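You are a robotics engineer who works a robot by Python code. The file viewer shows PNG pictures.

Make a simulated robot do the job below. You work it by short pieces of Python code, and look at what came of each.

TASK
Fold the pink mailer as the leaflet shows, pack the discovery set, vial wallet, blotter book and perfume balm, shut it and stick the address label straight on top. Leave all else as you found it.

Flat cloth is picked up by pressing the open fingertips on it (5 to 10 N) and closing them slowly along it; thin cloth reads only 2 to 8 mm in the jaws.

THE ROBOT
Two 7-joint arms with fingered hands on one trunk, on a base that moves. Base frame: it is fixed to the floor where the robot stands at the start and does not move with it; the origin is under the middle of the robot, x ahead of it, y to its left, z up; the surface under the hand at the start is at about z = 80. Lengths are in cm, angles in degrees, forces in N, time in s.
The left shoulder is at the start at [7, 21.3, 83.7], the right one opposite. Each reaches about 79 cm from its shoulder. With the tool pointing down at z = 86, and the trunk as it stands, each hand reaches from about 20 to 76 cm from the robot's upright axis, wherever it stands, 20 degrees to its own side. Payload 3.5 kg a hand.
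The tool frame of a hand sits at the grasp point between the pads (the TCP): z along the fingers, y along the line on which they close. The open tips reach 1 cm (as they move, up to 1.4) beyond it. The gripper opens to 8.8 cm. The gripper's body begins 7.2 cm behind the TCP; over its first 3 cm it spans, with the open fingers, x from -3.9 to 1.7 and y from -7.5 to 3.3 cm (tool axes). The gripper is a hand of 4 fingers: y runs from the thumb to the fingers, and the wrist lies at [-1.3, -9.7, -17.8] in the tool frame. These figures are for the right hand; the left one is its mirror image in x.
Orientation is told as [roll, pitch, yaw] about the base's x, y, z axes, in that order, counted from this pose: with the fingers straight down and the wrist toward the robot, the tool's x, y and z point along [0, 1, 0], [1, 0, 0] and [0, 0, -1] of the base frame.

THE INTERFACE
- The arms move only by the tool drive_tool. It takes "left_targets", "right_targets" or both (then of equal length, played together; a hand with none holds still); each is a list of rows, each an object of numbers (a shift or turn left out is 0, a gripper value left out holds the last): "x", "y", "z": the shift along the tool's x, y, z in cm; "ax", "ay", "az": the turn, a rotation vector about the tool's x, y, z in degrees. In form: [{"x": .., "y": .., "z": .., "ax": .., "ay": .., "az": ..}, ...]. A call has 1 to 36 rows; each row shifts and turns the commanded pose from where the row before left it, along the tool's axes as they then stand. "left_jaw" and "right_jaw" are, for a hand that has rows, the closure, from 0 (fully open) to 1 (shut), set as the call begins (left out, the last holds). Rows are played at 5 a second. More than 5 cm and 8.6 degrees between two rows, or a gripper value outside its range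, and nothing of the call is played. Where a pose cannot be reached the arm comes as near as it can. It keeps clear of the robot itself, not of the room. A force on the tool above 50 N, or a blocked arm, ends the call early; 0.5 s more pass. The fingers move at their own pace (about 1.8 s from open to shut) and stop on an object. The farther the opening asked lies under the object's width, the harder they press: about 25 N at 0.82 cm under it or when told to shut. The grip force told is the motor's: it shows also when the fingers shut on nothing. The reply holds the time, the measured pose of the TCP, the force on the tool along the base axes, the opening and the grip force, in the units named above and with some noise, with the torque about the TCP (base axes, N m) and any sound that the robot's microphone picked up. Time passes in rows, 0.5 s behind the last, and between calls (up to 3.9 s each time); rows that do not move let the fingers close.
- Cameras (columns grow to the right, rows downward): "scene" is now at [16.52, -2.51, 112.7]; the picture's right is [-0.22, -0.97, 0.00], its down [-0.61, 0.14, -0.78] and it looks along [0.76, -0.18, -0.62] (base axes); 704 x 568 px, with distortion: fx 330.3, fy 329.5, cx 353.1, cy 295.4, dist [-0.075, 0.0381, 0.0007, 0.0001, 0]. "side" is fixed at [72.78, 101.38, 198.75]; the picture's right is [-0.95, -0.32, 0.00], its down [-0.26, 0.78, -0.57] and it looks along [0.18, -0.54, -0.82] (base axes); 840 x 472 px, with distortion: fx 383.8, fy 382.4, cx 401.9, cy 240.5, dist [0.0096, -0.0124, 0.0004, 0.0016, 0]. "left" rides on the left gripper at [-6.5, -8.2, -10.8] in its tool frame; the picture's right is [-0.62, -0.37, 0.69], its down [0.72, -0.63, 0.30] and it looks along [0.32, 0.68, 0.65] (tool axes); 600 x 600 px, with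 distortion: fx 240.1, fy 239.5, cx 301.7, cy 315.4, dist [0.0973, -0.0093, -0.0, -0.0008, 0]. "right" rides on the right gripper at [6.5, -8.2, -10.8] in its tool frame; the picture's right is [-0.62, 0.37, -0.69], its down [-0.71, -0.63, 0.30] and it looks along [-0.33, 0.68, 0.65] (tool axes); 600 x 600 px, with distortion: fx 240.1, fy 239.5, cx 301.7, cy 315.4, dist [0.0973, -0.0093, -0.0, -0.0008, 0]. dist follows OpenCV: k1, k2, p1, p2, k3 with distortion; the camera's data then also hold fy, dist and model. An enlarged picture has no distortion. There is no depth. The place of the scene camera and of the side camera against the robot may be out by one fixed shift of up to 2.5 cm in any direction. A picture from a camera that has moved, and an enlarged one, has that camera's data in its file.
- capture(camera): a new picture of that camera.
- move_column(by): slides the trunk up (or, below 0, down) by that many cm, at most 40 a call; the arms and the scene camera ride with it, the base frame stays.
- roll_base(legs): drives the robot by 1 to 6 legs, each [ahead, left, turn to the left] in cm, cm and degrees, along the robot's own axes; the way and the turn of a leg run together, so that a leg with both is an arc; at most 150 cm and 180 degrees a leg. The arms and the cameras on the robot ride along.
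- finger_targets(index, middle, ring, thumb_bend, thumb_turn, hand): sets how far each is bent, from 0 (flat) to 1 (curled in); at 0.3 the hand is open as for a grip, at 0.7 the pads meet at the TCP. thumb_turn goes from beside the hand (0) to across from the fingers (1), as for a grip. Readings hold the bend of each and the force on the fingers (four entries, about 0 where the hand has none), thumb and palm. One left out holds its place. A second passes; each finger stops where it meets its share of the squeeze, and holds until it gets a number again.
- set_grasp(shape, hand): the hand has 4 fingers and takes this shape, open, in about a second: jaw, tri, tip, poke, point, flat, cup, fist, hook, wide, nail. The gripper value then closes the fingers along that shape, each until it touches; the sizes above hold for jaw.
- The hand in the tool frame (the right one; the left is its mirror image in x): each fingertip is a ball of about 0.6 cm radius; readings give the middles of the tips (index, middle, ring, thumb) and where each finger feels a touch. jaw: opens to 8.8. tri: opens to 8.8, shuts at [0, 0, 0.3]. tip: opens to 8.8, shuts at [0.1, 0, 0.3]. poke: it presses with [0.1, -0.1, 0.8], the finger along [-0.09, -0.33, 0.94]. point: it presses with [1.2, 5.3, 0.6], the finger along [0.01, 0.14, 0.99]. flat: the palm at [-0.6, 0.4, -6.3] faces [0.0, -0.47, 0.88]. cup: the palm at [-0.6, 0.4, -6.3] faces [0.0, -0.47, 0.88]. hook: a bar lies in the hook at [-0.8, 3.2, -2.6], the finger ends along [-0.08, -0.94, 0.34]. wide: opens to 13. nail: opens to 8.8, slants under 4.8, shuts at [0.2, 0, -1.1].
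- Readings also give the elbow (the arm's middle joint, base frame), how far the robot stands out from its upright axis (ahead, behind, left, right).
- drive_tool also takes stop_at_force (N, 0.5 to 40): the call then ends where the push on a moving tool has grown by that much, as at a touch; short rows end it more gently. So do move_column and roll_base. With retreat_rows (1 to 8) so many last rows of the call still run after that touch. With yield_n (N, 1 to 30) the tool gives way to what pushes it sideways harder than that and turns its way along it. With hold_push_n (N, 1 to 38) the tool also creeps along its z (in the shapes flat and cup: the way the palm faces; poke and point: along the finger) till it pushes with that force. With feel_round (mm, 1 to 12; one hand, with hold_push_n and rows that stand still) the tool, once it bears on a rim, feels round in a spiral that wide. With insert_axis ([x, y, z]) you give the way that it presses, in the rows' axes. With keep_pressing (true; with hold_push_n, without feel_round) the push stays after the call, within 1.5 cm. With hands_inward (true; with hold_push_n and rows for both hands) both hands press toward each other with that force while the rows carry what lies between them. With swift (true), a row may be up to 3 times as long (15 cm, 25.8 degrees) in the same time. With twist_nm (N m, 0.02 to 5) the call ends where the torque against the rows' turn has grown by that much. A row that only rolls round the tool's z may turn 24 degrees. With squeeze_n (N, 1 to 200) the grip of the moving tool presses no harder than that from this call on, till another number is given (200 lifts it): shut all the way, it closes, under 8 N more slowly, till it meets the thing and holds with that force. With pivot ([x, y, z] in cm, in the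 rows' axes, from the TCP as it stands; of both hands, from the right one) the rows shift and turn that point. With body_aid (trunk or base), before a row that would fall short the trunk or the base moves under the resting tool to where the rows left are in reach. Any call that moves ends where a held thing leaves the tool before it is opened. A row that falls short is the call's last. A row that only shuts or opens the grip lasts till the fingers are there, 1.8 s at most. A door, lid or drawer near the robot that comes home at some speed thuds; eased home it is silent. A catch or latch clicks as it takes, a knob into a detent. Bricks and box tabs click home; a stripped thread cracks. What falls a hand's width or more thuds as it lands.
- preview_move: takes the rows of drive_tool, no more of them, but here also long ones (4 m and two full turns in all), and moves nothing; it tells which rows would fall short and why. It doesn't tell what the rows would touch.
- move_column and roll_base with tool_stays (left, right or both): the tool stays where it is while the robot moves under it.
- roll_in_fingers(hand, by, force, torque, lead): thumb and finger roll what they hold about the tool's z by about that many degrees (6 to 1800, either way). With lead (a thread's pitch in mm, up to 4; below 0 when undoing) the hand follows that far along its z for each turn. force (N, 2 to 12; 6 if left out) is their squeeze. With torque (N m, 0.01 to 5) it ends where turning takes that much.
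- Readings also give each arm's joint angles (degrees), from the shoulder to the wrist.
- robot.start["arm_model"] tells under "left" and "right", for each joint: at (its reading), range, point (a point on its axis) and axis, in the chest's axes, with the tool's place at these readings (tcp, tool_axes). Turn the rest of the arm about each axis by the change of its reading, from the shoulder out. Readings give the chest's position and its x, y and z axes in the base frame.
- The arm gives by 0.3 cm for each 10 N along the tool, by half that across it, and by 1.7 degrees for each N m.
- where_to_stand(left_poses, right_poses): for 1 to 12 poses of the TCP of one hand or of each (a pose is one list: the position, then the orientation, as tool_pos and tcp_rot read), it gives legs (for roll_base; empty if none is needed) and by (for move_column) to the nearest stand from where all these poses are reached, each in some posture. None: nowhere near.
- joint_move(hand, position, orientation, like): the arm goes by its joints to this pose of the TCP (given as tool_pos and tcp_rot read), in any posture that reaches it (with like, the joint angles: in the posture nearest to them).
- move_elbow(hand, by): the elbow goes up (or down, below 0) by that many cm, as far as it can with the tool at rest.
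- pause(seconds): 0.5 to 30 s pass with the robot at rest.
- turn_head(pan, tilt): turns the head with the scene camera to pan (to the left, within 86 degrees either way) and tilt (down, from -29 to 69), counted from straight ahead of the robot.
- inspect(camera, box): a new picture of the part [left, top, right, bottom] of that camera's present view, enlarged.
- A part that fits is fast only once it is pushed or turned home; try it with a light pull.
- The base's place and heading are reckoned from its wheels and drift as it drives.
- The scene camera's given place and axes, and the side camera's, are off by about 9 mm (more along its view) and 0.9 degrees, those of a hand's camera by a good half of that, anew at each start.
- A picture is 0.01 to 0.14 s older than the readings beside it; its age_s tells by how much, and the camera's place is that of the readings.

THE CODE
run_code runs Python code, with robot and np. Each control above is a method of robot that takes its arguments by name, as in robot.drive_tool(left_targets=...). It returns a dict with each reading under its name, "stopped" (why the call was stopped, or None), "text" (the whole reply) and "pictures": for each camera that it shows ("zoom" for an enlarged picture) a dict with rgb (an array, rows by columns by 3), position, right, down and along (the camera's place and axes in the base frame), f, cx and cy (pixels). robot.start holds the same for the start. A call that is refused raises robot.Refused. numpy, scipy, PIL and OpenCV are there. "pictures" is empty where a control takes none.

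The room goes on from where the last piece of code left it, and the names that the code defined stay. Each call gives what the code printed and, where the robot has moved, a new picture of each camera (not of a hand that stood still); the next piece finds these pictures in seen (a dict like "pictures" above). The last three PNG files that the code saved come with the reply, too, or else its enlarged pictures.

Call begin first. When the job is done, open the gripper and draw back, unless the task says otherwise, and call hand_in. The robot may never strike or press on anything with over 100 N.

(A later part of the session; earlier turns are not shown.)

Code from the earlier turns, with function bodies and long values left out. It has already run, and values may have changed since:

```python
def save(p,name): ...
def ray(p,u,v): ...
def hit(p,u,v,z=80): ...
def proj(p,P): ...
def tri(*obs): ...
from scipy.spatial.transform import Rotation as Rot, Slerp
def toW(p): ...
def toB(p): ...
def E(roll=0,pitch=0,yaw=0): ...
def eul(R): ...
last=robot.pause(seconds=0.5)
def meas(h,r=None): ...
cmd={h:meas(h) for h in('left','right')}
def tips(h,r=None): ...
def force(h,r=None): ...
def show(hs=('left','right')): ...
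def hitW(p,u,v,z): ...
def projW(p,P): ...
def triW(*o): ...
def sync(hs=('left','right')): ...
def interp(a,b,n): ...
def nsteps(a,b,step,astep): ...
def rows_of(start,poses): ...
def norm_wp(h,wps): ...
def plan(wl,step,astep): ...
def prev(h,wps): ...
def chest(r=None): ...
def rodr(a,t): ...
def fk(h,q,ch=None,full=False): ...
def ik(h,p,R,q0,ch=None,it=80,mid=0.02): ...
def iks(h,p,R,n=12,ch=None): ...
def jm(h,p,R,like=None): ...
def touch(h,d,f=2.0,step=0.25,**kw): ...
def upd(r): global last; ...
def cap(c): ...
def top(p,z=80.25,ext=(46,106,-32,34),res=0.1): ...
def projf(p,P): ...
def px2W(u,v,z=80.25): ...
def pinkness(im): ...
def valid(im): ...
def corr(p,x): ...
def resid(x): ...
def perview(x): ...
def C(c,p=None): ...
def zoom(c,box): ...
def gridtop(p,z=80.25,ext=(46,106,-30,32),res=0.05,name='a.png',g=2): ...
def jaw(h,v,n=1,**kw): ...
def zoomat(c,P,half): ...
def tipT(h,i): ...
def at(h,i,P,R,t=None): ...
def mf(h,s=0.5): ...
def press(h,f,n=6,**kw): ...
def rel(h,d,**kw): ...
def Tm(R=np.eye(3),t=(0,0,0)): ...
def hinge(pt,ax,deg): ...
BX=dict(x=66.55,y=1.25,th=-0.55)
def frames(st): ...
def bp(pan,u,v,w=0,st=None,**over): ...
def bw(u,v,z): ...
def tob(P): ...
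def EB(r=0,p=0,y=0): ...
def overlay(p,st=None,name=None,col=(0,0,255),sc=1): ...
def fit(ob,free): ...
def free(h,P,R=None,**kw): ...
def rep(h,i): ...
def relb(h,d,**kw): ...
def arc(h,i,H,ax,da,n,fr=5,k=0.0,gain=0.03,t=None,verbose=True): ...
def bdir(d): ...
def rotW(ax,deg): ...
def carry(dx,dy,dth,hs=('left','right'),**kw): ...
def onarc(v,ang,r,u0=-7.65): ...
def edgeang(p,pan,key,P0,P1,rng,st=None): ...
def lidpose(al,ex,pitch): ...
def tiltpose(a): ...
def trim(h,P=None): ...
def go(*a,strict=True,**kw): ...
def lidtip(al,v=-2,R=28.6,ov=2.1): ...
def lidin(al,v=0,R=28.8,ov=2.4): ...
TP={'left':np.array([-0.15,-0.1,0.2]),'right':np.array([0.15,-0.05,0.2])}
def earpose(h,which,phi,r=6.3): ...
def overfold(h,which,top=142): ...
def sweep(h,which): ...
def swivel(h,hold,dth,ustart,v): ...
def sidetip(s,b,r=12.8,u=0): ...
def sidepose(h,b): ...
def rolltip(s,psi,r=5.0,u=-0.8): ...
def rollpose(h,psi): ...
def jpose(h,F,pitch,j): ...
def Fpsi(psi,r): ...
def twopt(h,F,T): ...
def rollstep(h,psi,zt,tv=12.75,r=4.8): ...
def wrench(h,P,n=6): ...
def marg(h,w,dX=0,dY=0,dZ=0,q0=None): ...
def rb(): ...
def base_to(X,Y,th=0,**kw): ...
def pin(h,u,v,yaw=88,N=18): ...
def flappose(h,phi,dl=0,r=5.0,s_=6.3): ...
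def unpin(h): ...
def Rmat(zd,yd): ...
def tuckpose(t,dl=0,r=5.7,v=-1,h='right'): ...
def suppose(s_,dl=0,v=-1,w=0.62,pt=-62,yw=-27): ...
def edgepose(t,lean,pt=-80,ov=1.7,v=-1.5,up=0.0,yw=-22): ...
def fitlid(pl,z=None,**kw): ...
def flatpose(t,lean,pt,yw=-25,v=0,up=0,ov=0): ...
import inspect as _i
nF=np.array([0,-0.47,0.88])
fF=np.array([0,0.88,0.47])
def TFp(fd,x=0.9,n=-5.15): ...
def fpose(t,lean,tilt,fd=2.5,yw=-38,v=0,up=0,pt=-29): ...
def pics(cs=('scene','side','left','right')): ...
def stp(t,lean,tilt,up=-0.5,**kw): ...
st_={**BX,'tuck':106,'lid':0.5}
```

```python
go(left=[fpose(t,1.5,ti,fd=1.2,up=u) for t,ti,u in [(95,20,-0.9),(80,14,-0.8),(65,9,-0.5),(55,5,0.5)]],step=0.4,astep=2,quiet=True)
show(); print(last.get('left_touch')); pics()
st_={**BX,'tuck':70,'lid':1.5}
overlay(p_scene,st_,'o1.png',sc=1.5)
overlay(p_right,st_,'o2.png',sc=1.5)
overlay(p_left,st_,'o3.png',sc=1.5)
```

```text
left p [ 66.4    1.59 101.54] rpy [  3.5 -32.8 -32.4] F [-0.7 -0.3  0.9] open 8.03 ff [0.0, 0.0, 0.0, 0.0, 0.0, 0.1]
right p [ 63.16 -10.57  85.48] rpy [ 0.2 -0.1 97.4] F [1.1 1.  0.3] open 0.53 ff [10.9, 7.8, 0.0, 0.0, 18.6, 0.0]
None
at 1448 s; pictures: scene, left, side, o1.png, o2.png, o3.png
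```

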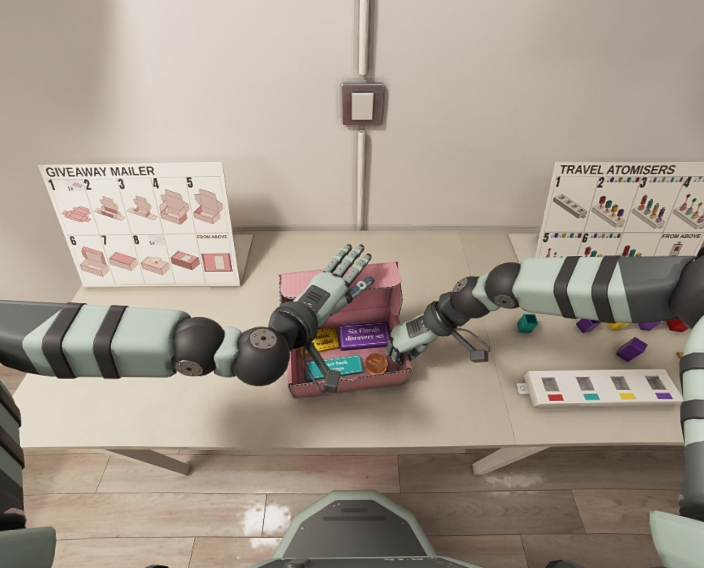

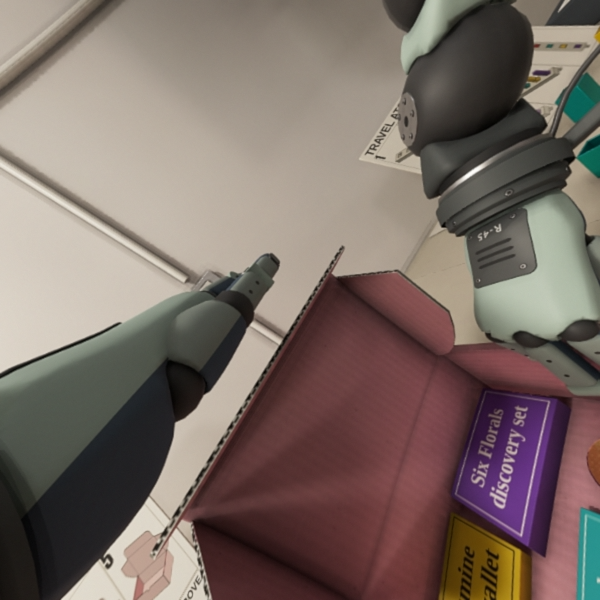

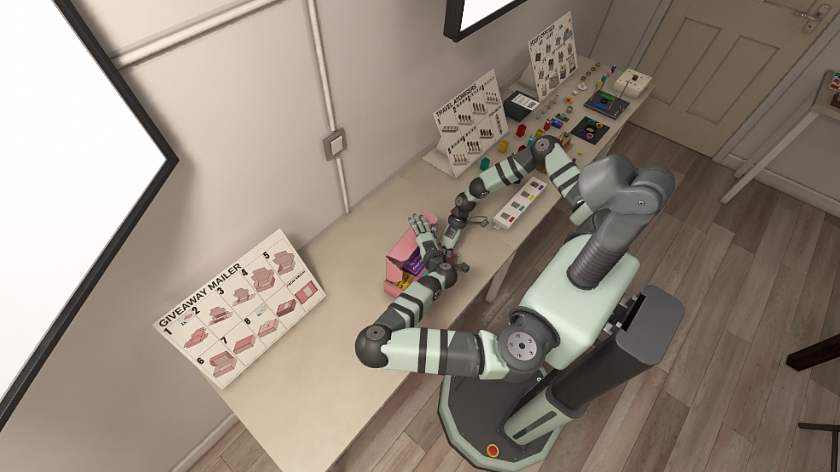

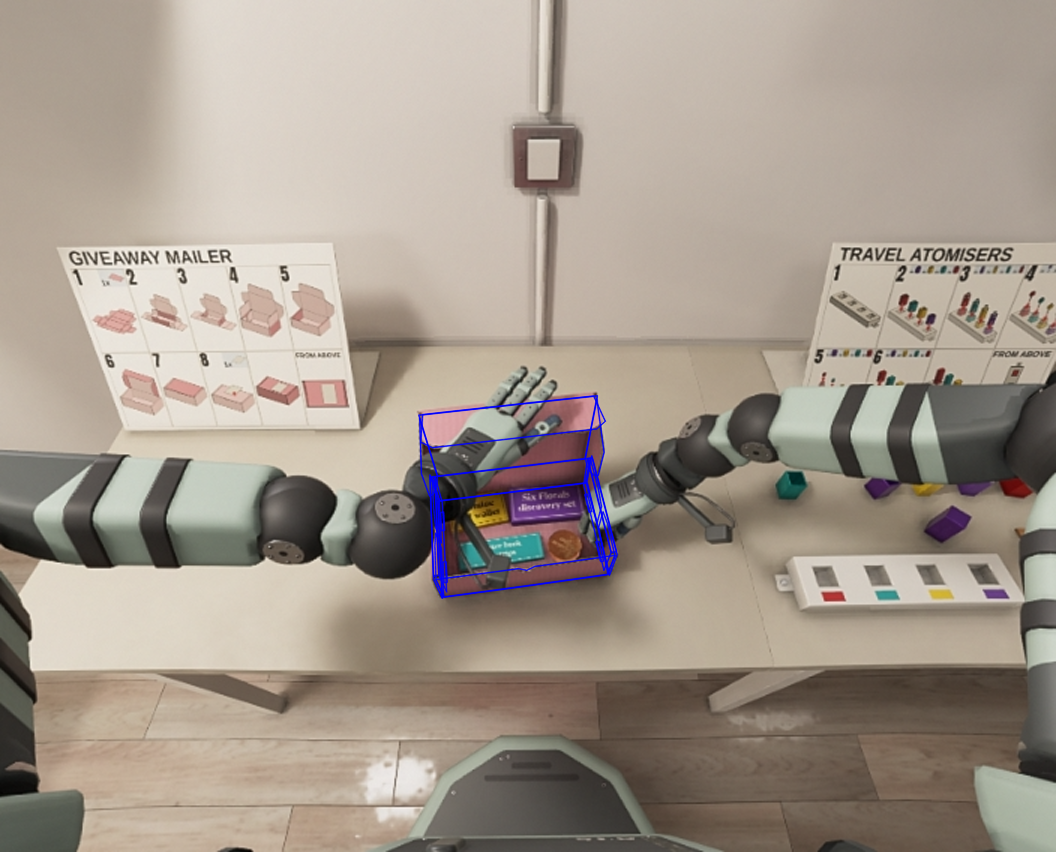

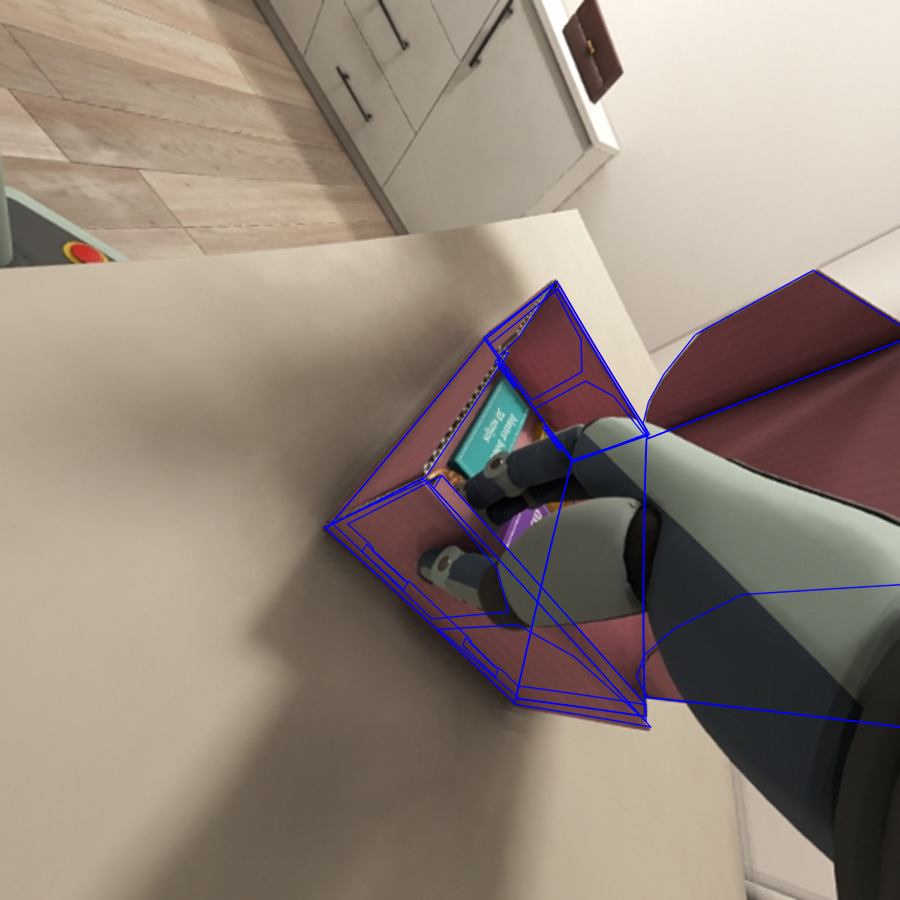

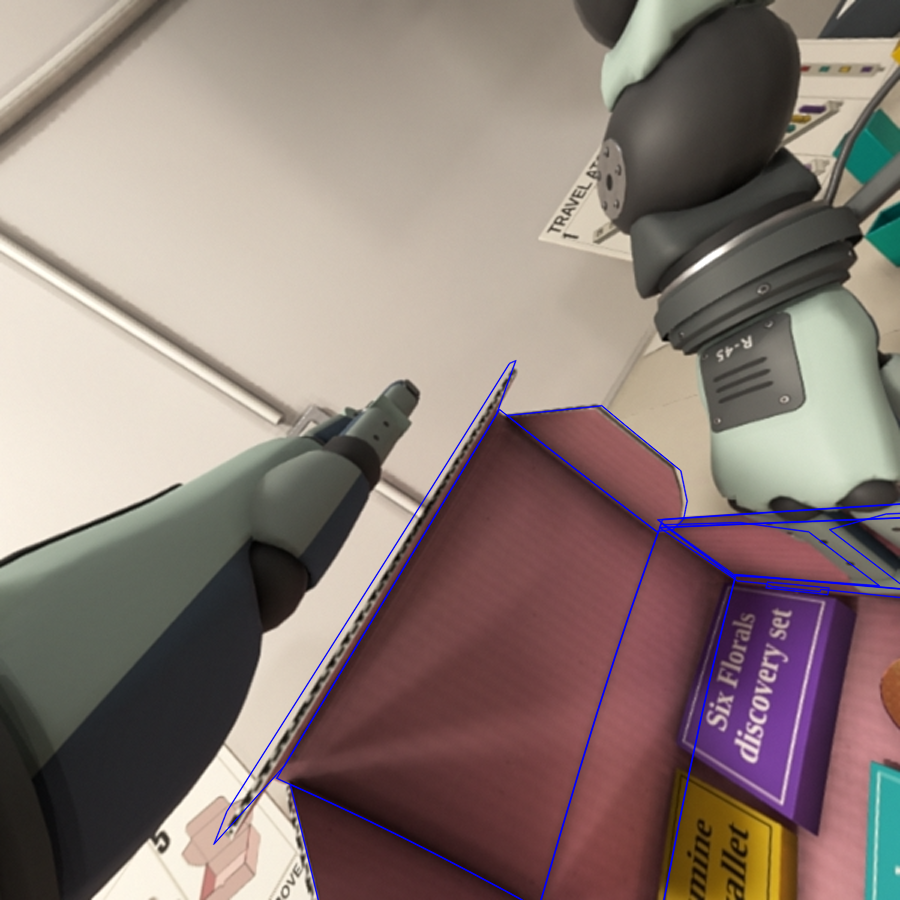

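```python
BX.update(tuck=73,lid=1.5)
def stA(al,t): return {**BX,'tuck':t,'lid':180-al-BX['back']}
def cpose(al,fd=4.5,yw=-38,v=0,up=0,pt=-29,tilt=0):
    Pc=bp('lid',29.85,v,0,st=stA(al,73)); R=rodr(bdir([0,1,0]),-np.radians(tilt))@EB(0,pt,yw)
    return at('left',0,Pc+[0,0,up+0.1],R,TFp(fd,n=-5.7))
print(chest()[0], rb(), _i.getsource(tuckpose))
for al in (87,75,60,45,30,15,8):
    w=cpose(al); print(al,tob(bp('lid',29.85,0,0,st=stA(al,73))).round(1),marg('left',w),'| -8:',marg('left',w,dX=-8))
TM=np.array([0.87,9.03,-1.66])
def dpose(al,t,s,pt,yw,v=0,off=0.7):
    st=stA(al,t); P=bp('tuck',29.85+s,v,-off,st=st); return at('left',0,P,EB(0,pt,yw),TM)
for pt,yw in ((10,-38),(0,-38),(0,-20),(10,-20)):
  for al,t in ((40,73),(27,103),(17,100)):
    w=dpose(al,t,4.5,pt,yw); print(pt,yw,al,t,tob(w[0]+w[1]@TM).round(1),marg('left',w),'| -8:',marg('left',w,dX=-8))
for yw in (90,70,50):
  for pt in (0,-20):
    w=at('right',0,bw(8.4,0,84),EB(0,pt,yw),TP['right']); print(yw,pt,marg('right',w),'| -8:',marg('right',w,dX=-8))
```

```text
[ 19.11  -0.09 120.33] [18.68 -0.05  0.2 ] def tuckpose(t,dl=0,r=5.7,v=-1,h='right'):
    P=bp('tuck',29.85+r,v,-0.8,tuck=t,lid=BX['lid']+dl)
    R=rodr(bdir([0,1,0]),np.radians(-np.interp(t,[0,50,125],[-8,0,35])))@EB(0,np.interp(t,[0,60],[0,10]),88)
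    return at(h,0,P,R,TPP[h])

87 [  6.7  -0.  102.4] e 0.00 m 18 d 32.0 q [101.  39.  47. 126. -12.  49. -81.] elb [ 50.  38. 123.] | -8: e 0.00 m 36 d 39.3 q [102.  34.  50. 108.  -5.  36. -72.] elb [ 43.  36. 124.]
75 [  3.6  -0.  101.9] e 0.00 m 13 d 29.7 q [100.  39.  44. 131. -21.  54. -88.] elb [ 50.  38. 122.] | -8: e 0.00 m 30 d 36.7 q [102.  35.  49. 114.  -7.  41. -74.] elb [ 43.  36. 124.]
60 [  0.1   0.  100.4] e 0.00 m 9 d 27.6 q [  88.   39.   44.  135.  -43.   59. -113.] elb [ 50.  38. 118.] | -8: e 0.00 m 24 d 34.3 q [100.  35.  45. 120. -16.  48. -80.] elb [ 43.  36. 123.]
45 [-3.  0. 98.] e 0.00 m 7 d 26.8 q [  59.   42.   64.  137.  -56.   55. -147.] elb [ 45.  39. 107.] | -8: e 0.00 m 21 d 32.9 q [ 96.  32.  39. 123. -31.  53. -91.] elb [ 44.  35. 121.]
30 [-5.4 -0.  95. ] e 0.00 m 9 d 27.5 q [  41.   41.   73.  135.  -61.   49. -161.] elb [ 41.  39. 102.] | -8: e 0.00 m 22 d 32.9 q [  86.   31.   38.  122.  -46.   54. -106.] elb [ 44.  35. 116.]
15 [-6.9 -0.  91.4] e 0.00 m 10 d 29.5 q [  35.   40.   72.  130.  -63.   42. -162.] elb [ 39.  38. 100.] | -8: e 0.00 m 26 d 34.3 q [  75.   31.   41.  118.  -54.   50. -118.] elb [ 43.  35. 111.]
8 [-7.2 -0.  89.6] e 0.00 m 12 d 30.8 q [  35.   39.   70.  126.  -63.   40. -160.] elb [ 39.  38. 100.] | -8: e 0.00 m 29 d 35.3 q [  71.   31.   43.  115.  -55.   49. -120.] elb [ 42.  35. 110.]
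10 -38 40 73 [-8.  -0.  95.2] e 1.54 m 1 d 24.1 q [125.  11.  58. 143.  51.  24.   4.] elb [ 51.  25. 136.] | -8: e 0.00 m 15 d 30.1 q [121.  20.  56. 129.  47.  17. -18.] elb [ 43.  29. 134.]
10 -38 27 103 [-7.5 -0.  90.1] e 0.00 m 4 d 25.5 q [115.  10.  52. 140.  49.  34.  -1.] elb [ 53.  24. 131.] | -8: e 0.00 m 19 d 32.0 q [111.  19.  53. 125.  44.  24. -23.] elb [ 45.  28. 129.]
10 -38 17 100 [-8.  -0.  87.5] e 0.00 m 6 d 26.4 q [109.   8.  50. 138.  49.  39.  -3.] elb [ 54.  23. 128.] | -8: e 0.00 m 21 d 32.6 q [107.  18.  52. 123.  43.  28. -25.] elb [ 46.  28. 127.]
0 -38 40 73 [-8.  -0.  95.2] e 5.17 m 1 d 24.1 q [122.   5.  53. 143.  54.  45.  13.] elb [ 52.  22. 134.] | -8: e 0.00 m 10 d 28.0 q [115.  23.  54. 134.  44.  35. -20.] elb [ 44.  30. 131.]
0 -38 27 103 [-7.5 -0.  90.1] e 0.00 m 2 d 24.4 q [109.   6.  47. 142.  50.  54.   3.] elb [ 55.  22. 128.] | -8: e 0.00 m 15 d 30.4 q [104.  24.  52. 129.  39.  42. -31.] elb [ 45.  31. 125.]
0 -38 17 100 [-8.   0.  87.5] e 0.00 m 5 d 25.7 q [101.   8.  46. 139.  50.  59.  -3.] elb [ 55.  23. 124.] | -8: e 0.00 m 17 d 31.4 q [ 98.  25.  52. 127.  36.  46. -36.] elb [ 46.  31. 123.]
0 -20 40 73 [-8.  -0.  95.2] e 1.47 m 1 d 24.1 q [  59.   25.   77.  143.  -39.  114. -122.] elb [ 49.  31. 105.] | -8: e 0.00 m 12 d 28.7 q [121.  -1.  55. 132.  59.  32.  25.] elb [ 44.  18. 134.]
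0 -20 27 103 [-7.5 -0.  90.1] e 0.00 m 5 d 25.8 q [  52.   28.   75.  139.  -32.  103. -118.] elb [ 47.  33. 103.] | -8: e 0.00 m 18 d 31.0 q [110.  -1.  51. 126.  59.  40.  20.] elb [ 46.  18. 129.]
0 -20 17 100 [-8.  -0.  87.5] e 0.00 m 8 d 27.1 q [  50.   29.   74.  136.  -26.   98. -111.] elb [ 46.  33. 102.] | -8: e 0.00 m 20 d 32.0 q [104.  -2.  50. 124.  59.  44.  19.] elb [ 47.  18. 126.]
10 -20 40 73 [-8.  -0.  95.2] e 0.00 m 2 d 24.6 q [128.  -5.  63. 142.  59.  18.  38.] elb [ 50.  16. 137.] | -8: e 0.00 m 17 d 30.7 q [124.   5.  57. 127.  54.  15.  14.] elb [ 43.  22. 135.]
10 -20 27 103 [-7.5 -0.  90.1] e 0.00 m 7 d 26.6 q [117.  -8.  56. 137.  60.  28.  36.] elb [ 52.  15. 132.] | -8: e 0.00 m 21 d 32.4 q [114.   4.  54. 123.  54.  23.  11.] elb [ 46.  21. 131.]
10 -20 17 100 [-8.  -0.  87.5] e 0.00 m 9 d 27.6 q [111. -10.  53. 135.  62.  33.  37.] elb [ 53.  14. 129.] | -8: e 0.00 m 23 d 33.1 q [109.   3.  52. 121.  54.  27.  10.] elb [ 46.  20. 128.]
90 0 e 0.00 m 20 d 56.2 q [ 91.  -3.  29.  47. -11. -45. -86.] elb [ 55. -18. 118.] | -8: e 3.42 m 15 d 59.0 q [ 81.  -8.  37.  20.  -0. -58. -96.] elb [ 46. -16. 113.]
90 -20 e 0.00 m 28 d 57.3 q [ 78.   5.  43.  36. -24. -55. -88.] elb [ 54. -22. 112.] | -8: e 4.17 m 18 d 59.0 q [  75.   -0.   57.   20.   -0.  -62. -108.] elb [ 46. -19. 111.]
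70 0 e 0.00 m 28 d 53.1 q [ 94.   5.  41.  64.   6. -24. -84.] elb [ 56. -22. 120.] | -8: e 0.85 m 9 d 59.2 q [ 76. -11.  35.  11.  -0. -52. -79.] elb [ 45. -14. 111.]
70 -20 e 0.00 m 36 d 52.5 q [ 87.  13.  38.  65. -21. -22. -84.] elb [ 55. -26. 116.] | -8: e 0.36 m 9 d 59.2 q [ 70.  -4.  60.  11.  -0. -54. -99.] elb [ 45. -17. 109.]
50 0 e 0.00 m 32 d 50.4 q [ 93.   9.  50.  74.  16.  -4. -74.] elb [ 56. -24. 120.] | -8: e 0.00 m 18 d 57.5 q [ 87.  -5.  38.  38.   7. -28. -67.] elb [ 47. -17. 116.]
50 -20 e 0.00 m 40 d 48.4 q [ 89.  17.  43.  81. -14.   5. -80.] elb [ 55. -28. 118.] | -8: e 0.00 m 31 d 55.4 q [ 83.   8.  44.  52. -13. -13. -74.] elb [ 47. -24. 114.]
at 1448 s; pictures: none, as the robot has not moved
```

```python
jaw('right',0.62,n=5); sync('right'); show()
go(right=[cmd['right'][0]+[0,0,7]],step=1.0,quiet=True)
relb('right',[0,-10,6],step=2,quiet=True)
rel('left',[1,0,1.5],step=1,quiet=True)
base_to(13.7,0,0)
show(); pics()
overlay(p_scene,BX,'o1.png',sc=1.5)
overlay(p_right,BX,'o2.png',sc=1.5)
overlay(p_left,BX,'o3.png',sc=1.5)
```

```text
left p [ 66.37   1.59 101.52] rpy [  3.5 -32.8 -32.5] F [ 0.2  0.4 -0.2] open 8.03 ff [0.0, 0.0, 0.0, 0.1, 0.0, 0.1]
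right p [ 62.93 -10.51  85.56] rpy [ 0.2 -0.1 97.4] F [-0.1 -0.6  0. ] open 3.32 ff [0.0, 0.0, 0.0, 0.1, 0.0, 0.1]
robot [13.81  0.45  0.  ]
left p [ 62.44   1.62 103.09] rpy [  3.7 -33.  -32.7] F [-0.7 -0.2  0.4] open 8.03 ff [0.1, 0.1, 0.1, 0.1, 0.1, 0.0]
right p [ 59.4  -20.35  98.47] rpy [ 0.1 -0.1 97.3] F [0.4 0.4 0.8] open 3.32 ff [0.0, 0.0, 0.0, 0.0, 0.0, 0.0]
at 1457 s; pictures: scene, right, left, side, o1.png, o2.png, o3.png
```

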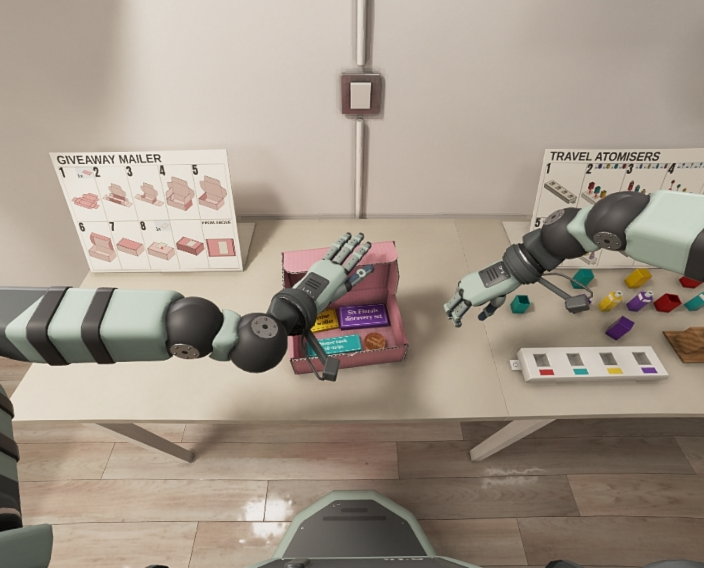

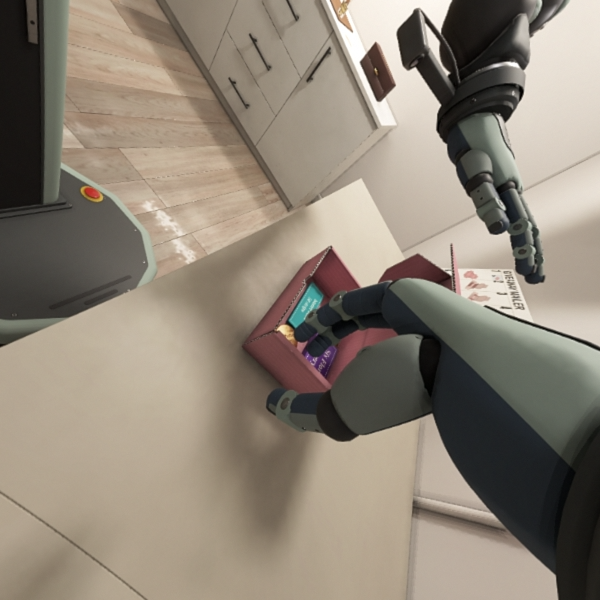

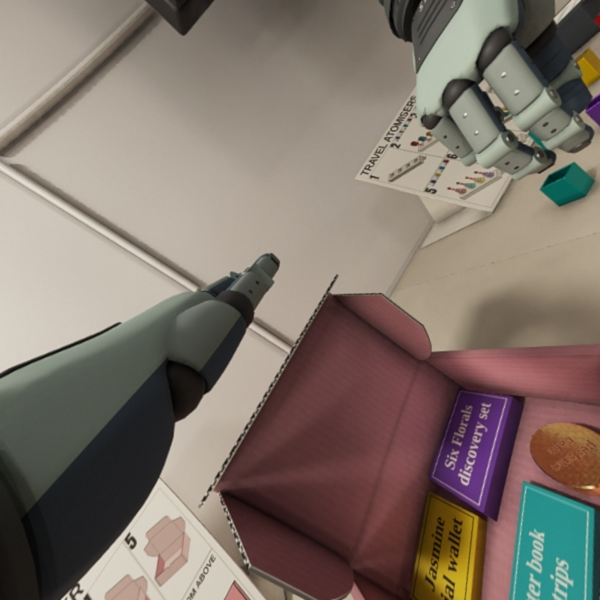

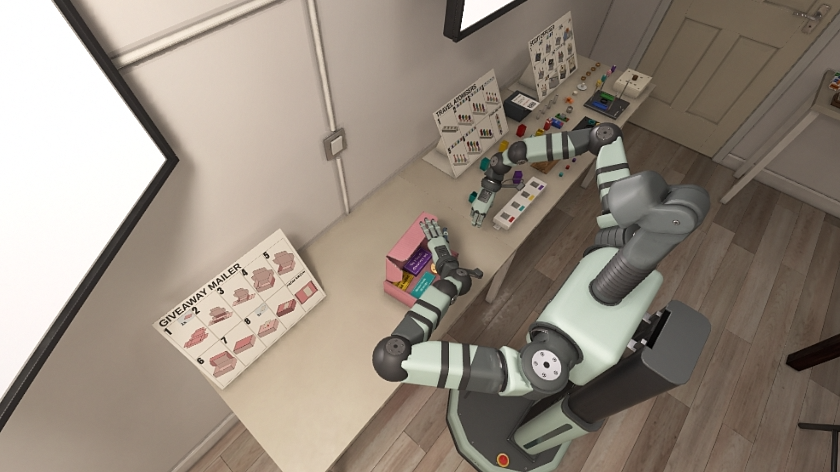

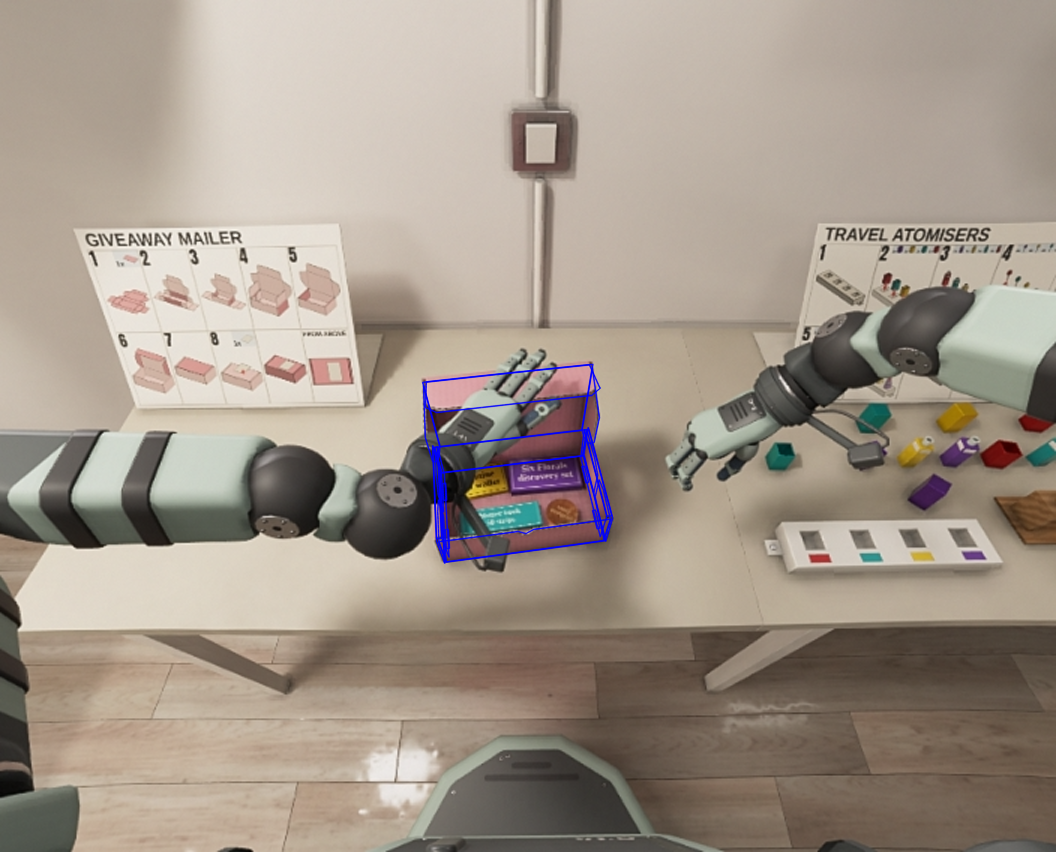

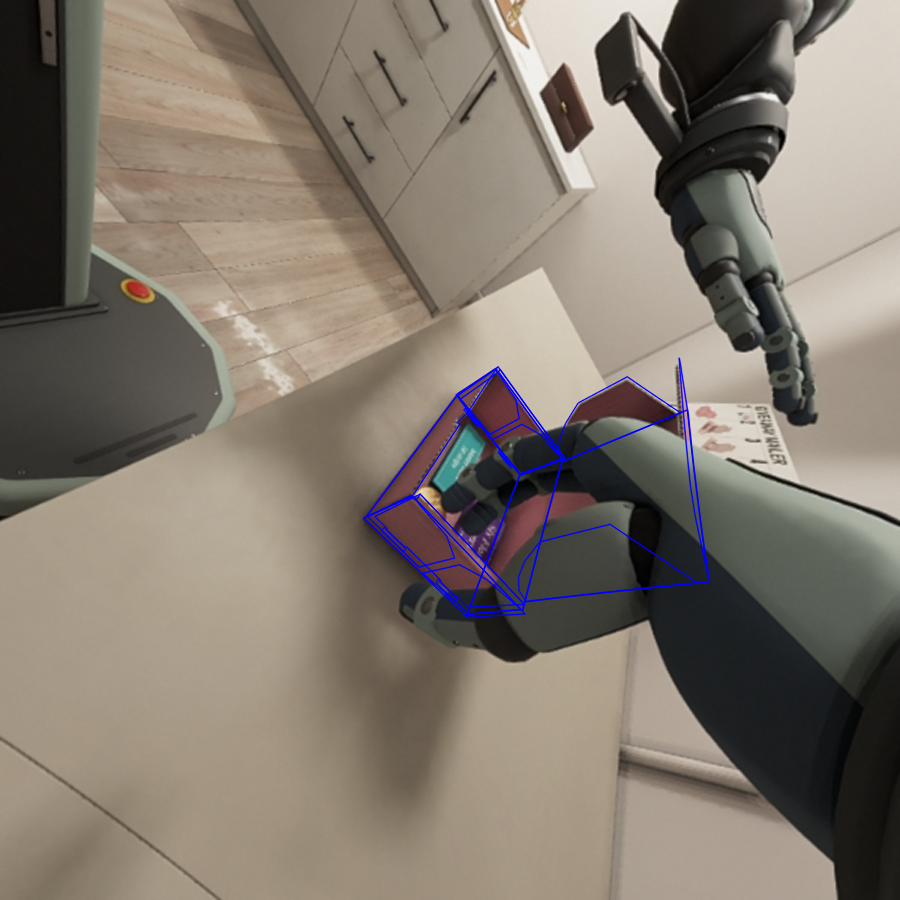

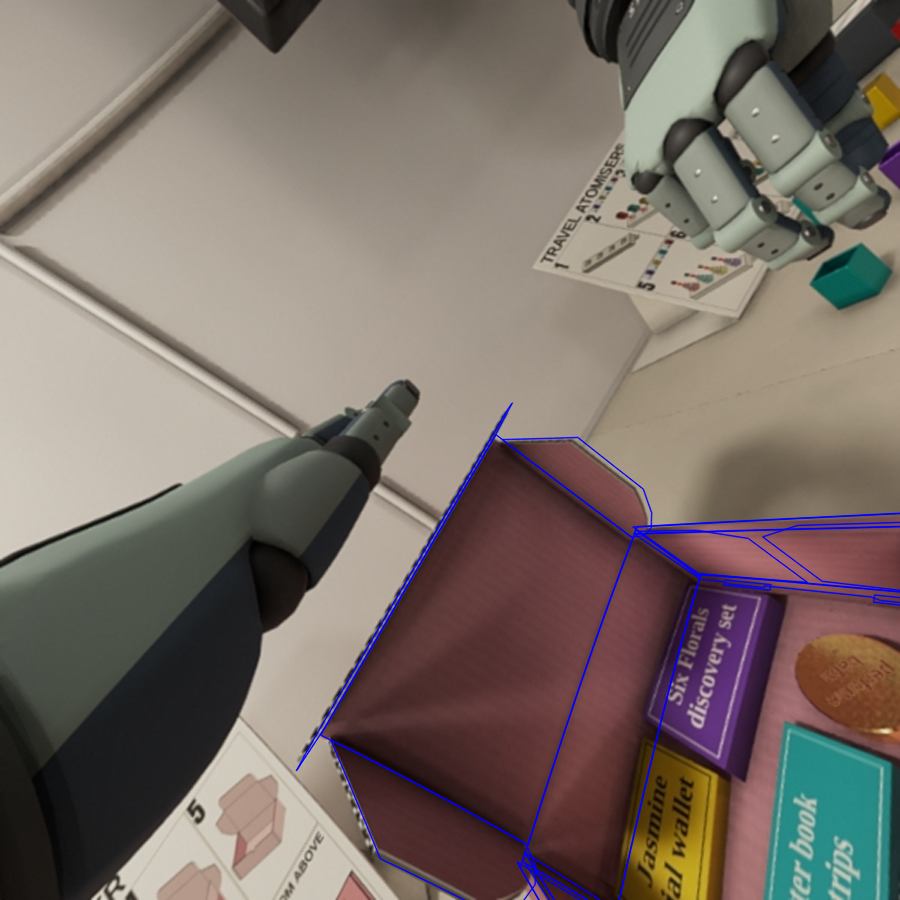

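```python
BX['y']=1.85
upd(robot.set_grasp(shape='poke',hand='right')); jaw('right',0,n=1,squeeze_n=200) if False else None
sync('right')
go(left=[cpose(88,up=5),cpose(88,up=2.8)],step=1.0,astep=3,quiet=True)
def Fb(h): return (Rot.from_euler('z',-BX['th'],degrees=True).as_matrix()@force(h)).round(1)
def tch(h):
    tc=last.get(h+'_touch'); P,R=meas(h)
    return [(None if x is None else tob(P+R@np.array(x)).round(1).tolist()) for x in tc] if tc else None
for al,up in [(88,1.7),(82,0.8),(76,0.1),(70,0),(64,0)]:
    r=go(left=[cpose(al,up=up)],step=0.3,astep=2,quiet=True,stop_at_force=7)
    print(al,Fb('left'),tch('left'),last['left_finger forces'],bool(r['stopped']))
    if r['stopped']: break
pics(); st_=stA(al,75)
overlay(p_scene,st_,'o1.png',sc=1.5)
overlay(p_right,st_,'o2.png',sc=1.5)
overlay(p_left,st_,'o3.png',sc=1.5)
```

```text
88 [-0.3  0.5  1.3] [None, None, None, [0.2, 1.9, 103.4]] [0.0, 0.0, 0.0, 0.1, 1.1, 0.0] False
82 [-0.1  0.3  0.5] [None, None, None, [0.1, -0.5, 102.4]] [0.1, 0.0, 0.1, 0.0, 0.6, 0.0] False
76 [ 0.5 -0.5  2.9] [[3.9, -2.4, 102.2], None, None, [-1.8, 0.3, 102.1]] [2.0, 0.1, 0.0, 0.1, 1.1, 0.1] False
70 [-1.2  0.8  6.1] [[2.3, -2.5, 101.6], None, None, None] [6.4, 0.1, 0.0, 0.0, 0.0, 0.0] False
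64 [-1.   0.6  4.4] [[1.0, -2.4, 101.2], None, None, None] [4.5, 0.0, 0.0, 0.0, 0.1, 0.1] False
at 1470 s; pictures: scene, right, left, side, o1.png, o2.png, o3.png
```

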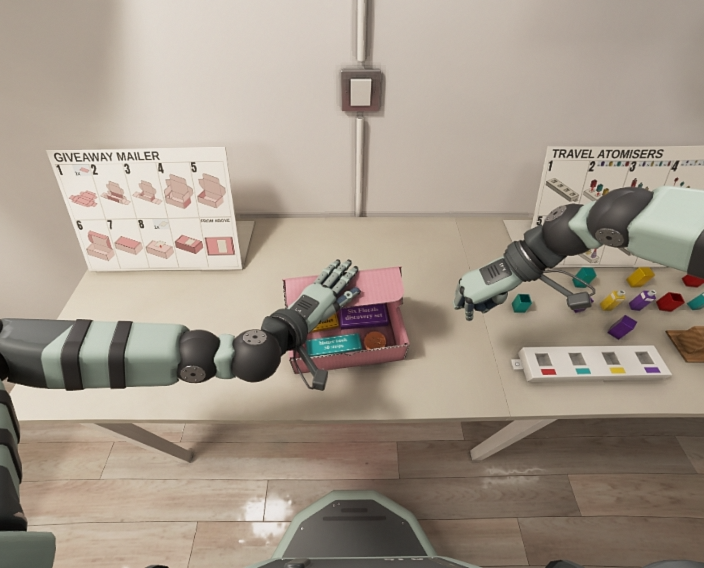

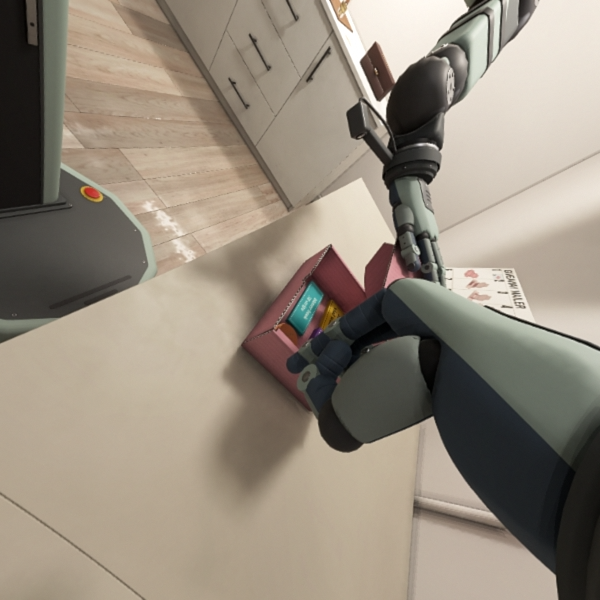

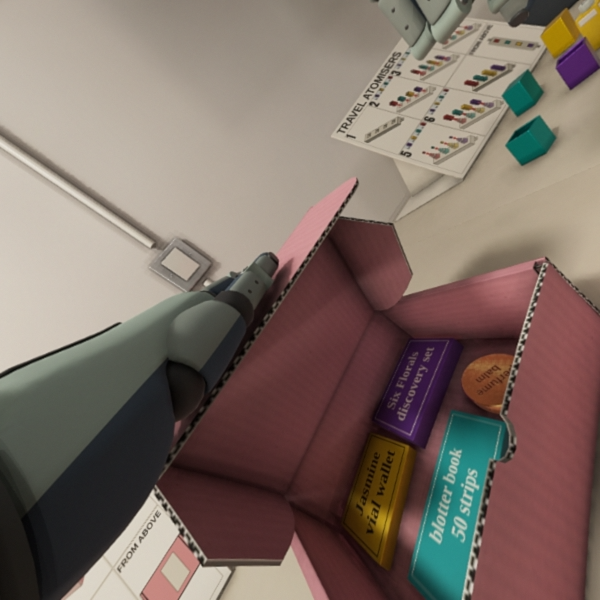

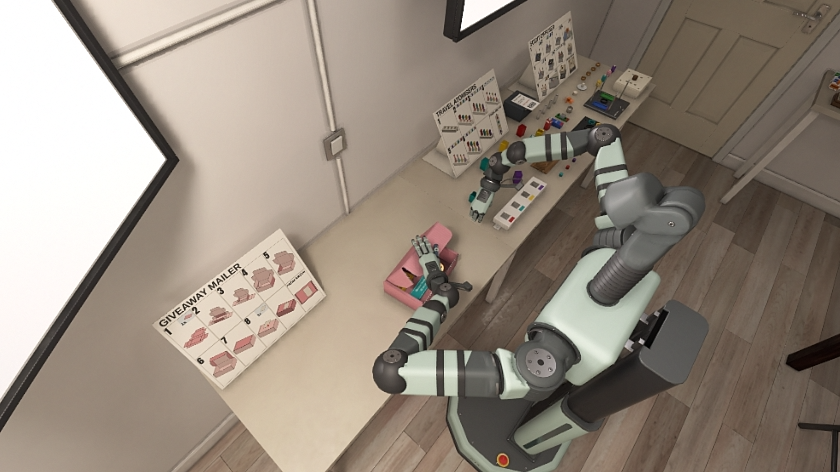

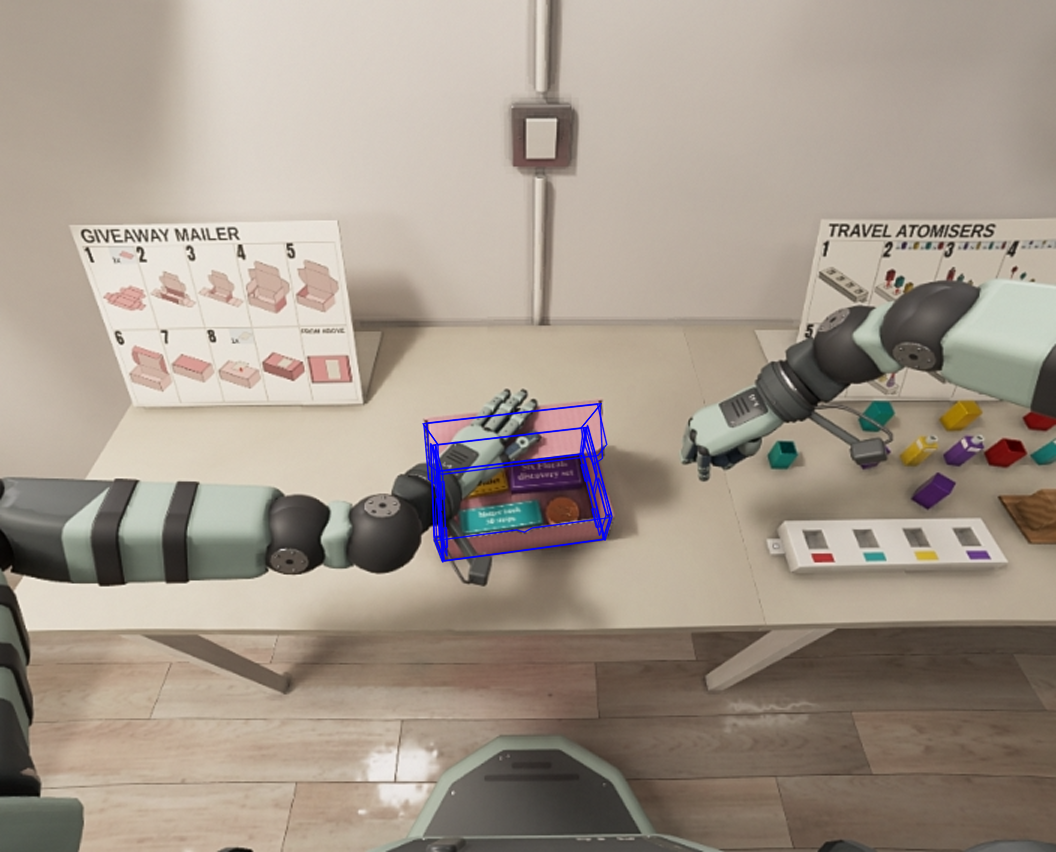

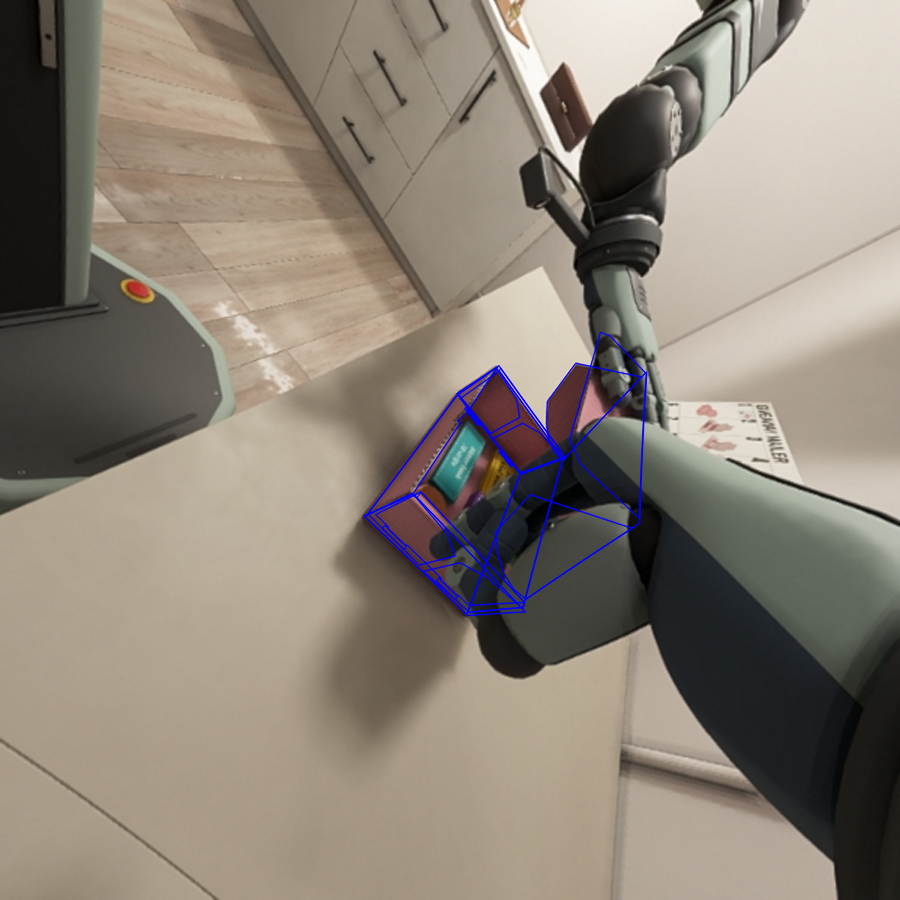

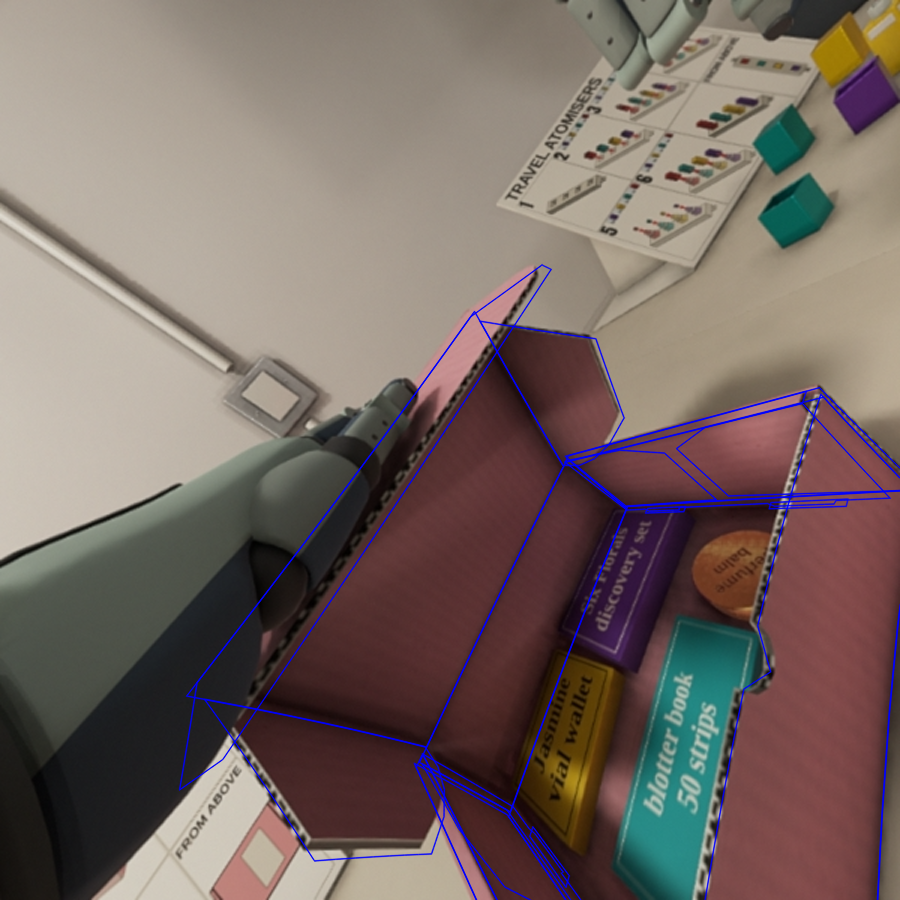

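```python
for al in [57,50,43,35]:
    r=go(left=[cpose(al+3.5,up=0),cpose(al,up=0)],step=0.4,astep=2,quiet=True,stop_at_force=5)
    print(al,Fb('left'),tch('left'),last['left_finger forces'],bool(r['stopped']))
    if r['stopped']: break
pics(); st_=stA(al,73)
overlay(p_scene,st_,'o1.png',sc=1.5)
overlay(p_right,st_,'o2.png',sc=1.5)
overlay(p_left,st_,'o3.png',sc=1.5)
```

```text
57 [-0.5 -0.8  5.5] [[-0.7, -2.1, 100.0], None, None, None] [3.5, 0.0, 0.0, 0.1, 0.1, 0.0] False
50 [-0.5  0.6  3.6] [[-2.1, -2.1, 99.0], None, None, None] [3.2, 0.0, 0.0, 0.0, 0.0, 0.0] False
43 [ 1.4 -0.1  1.2] [[-3.3, -2.4, 98.0], None, None, None] [1.0, 0.3, 0.0, 0.0, 0.1, 0.0] False
35 [-0.7 -0.5  2.7] [[-5.0, -2.1, 95.9], [-5.0, 0.3, 96.0], None, None] [0.9, 0.7, 0.0, 0.1, 0.0, 0.0] False
at 1477 s; pictures: scene, left, side, o1.png, o2.png, o3.png
```

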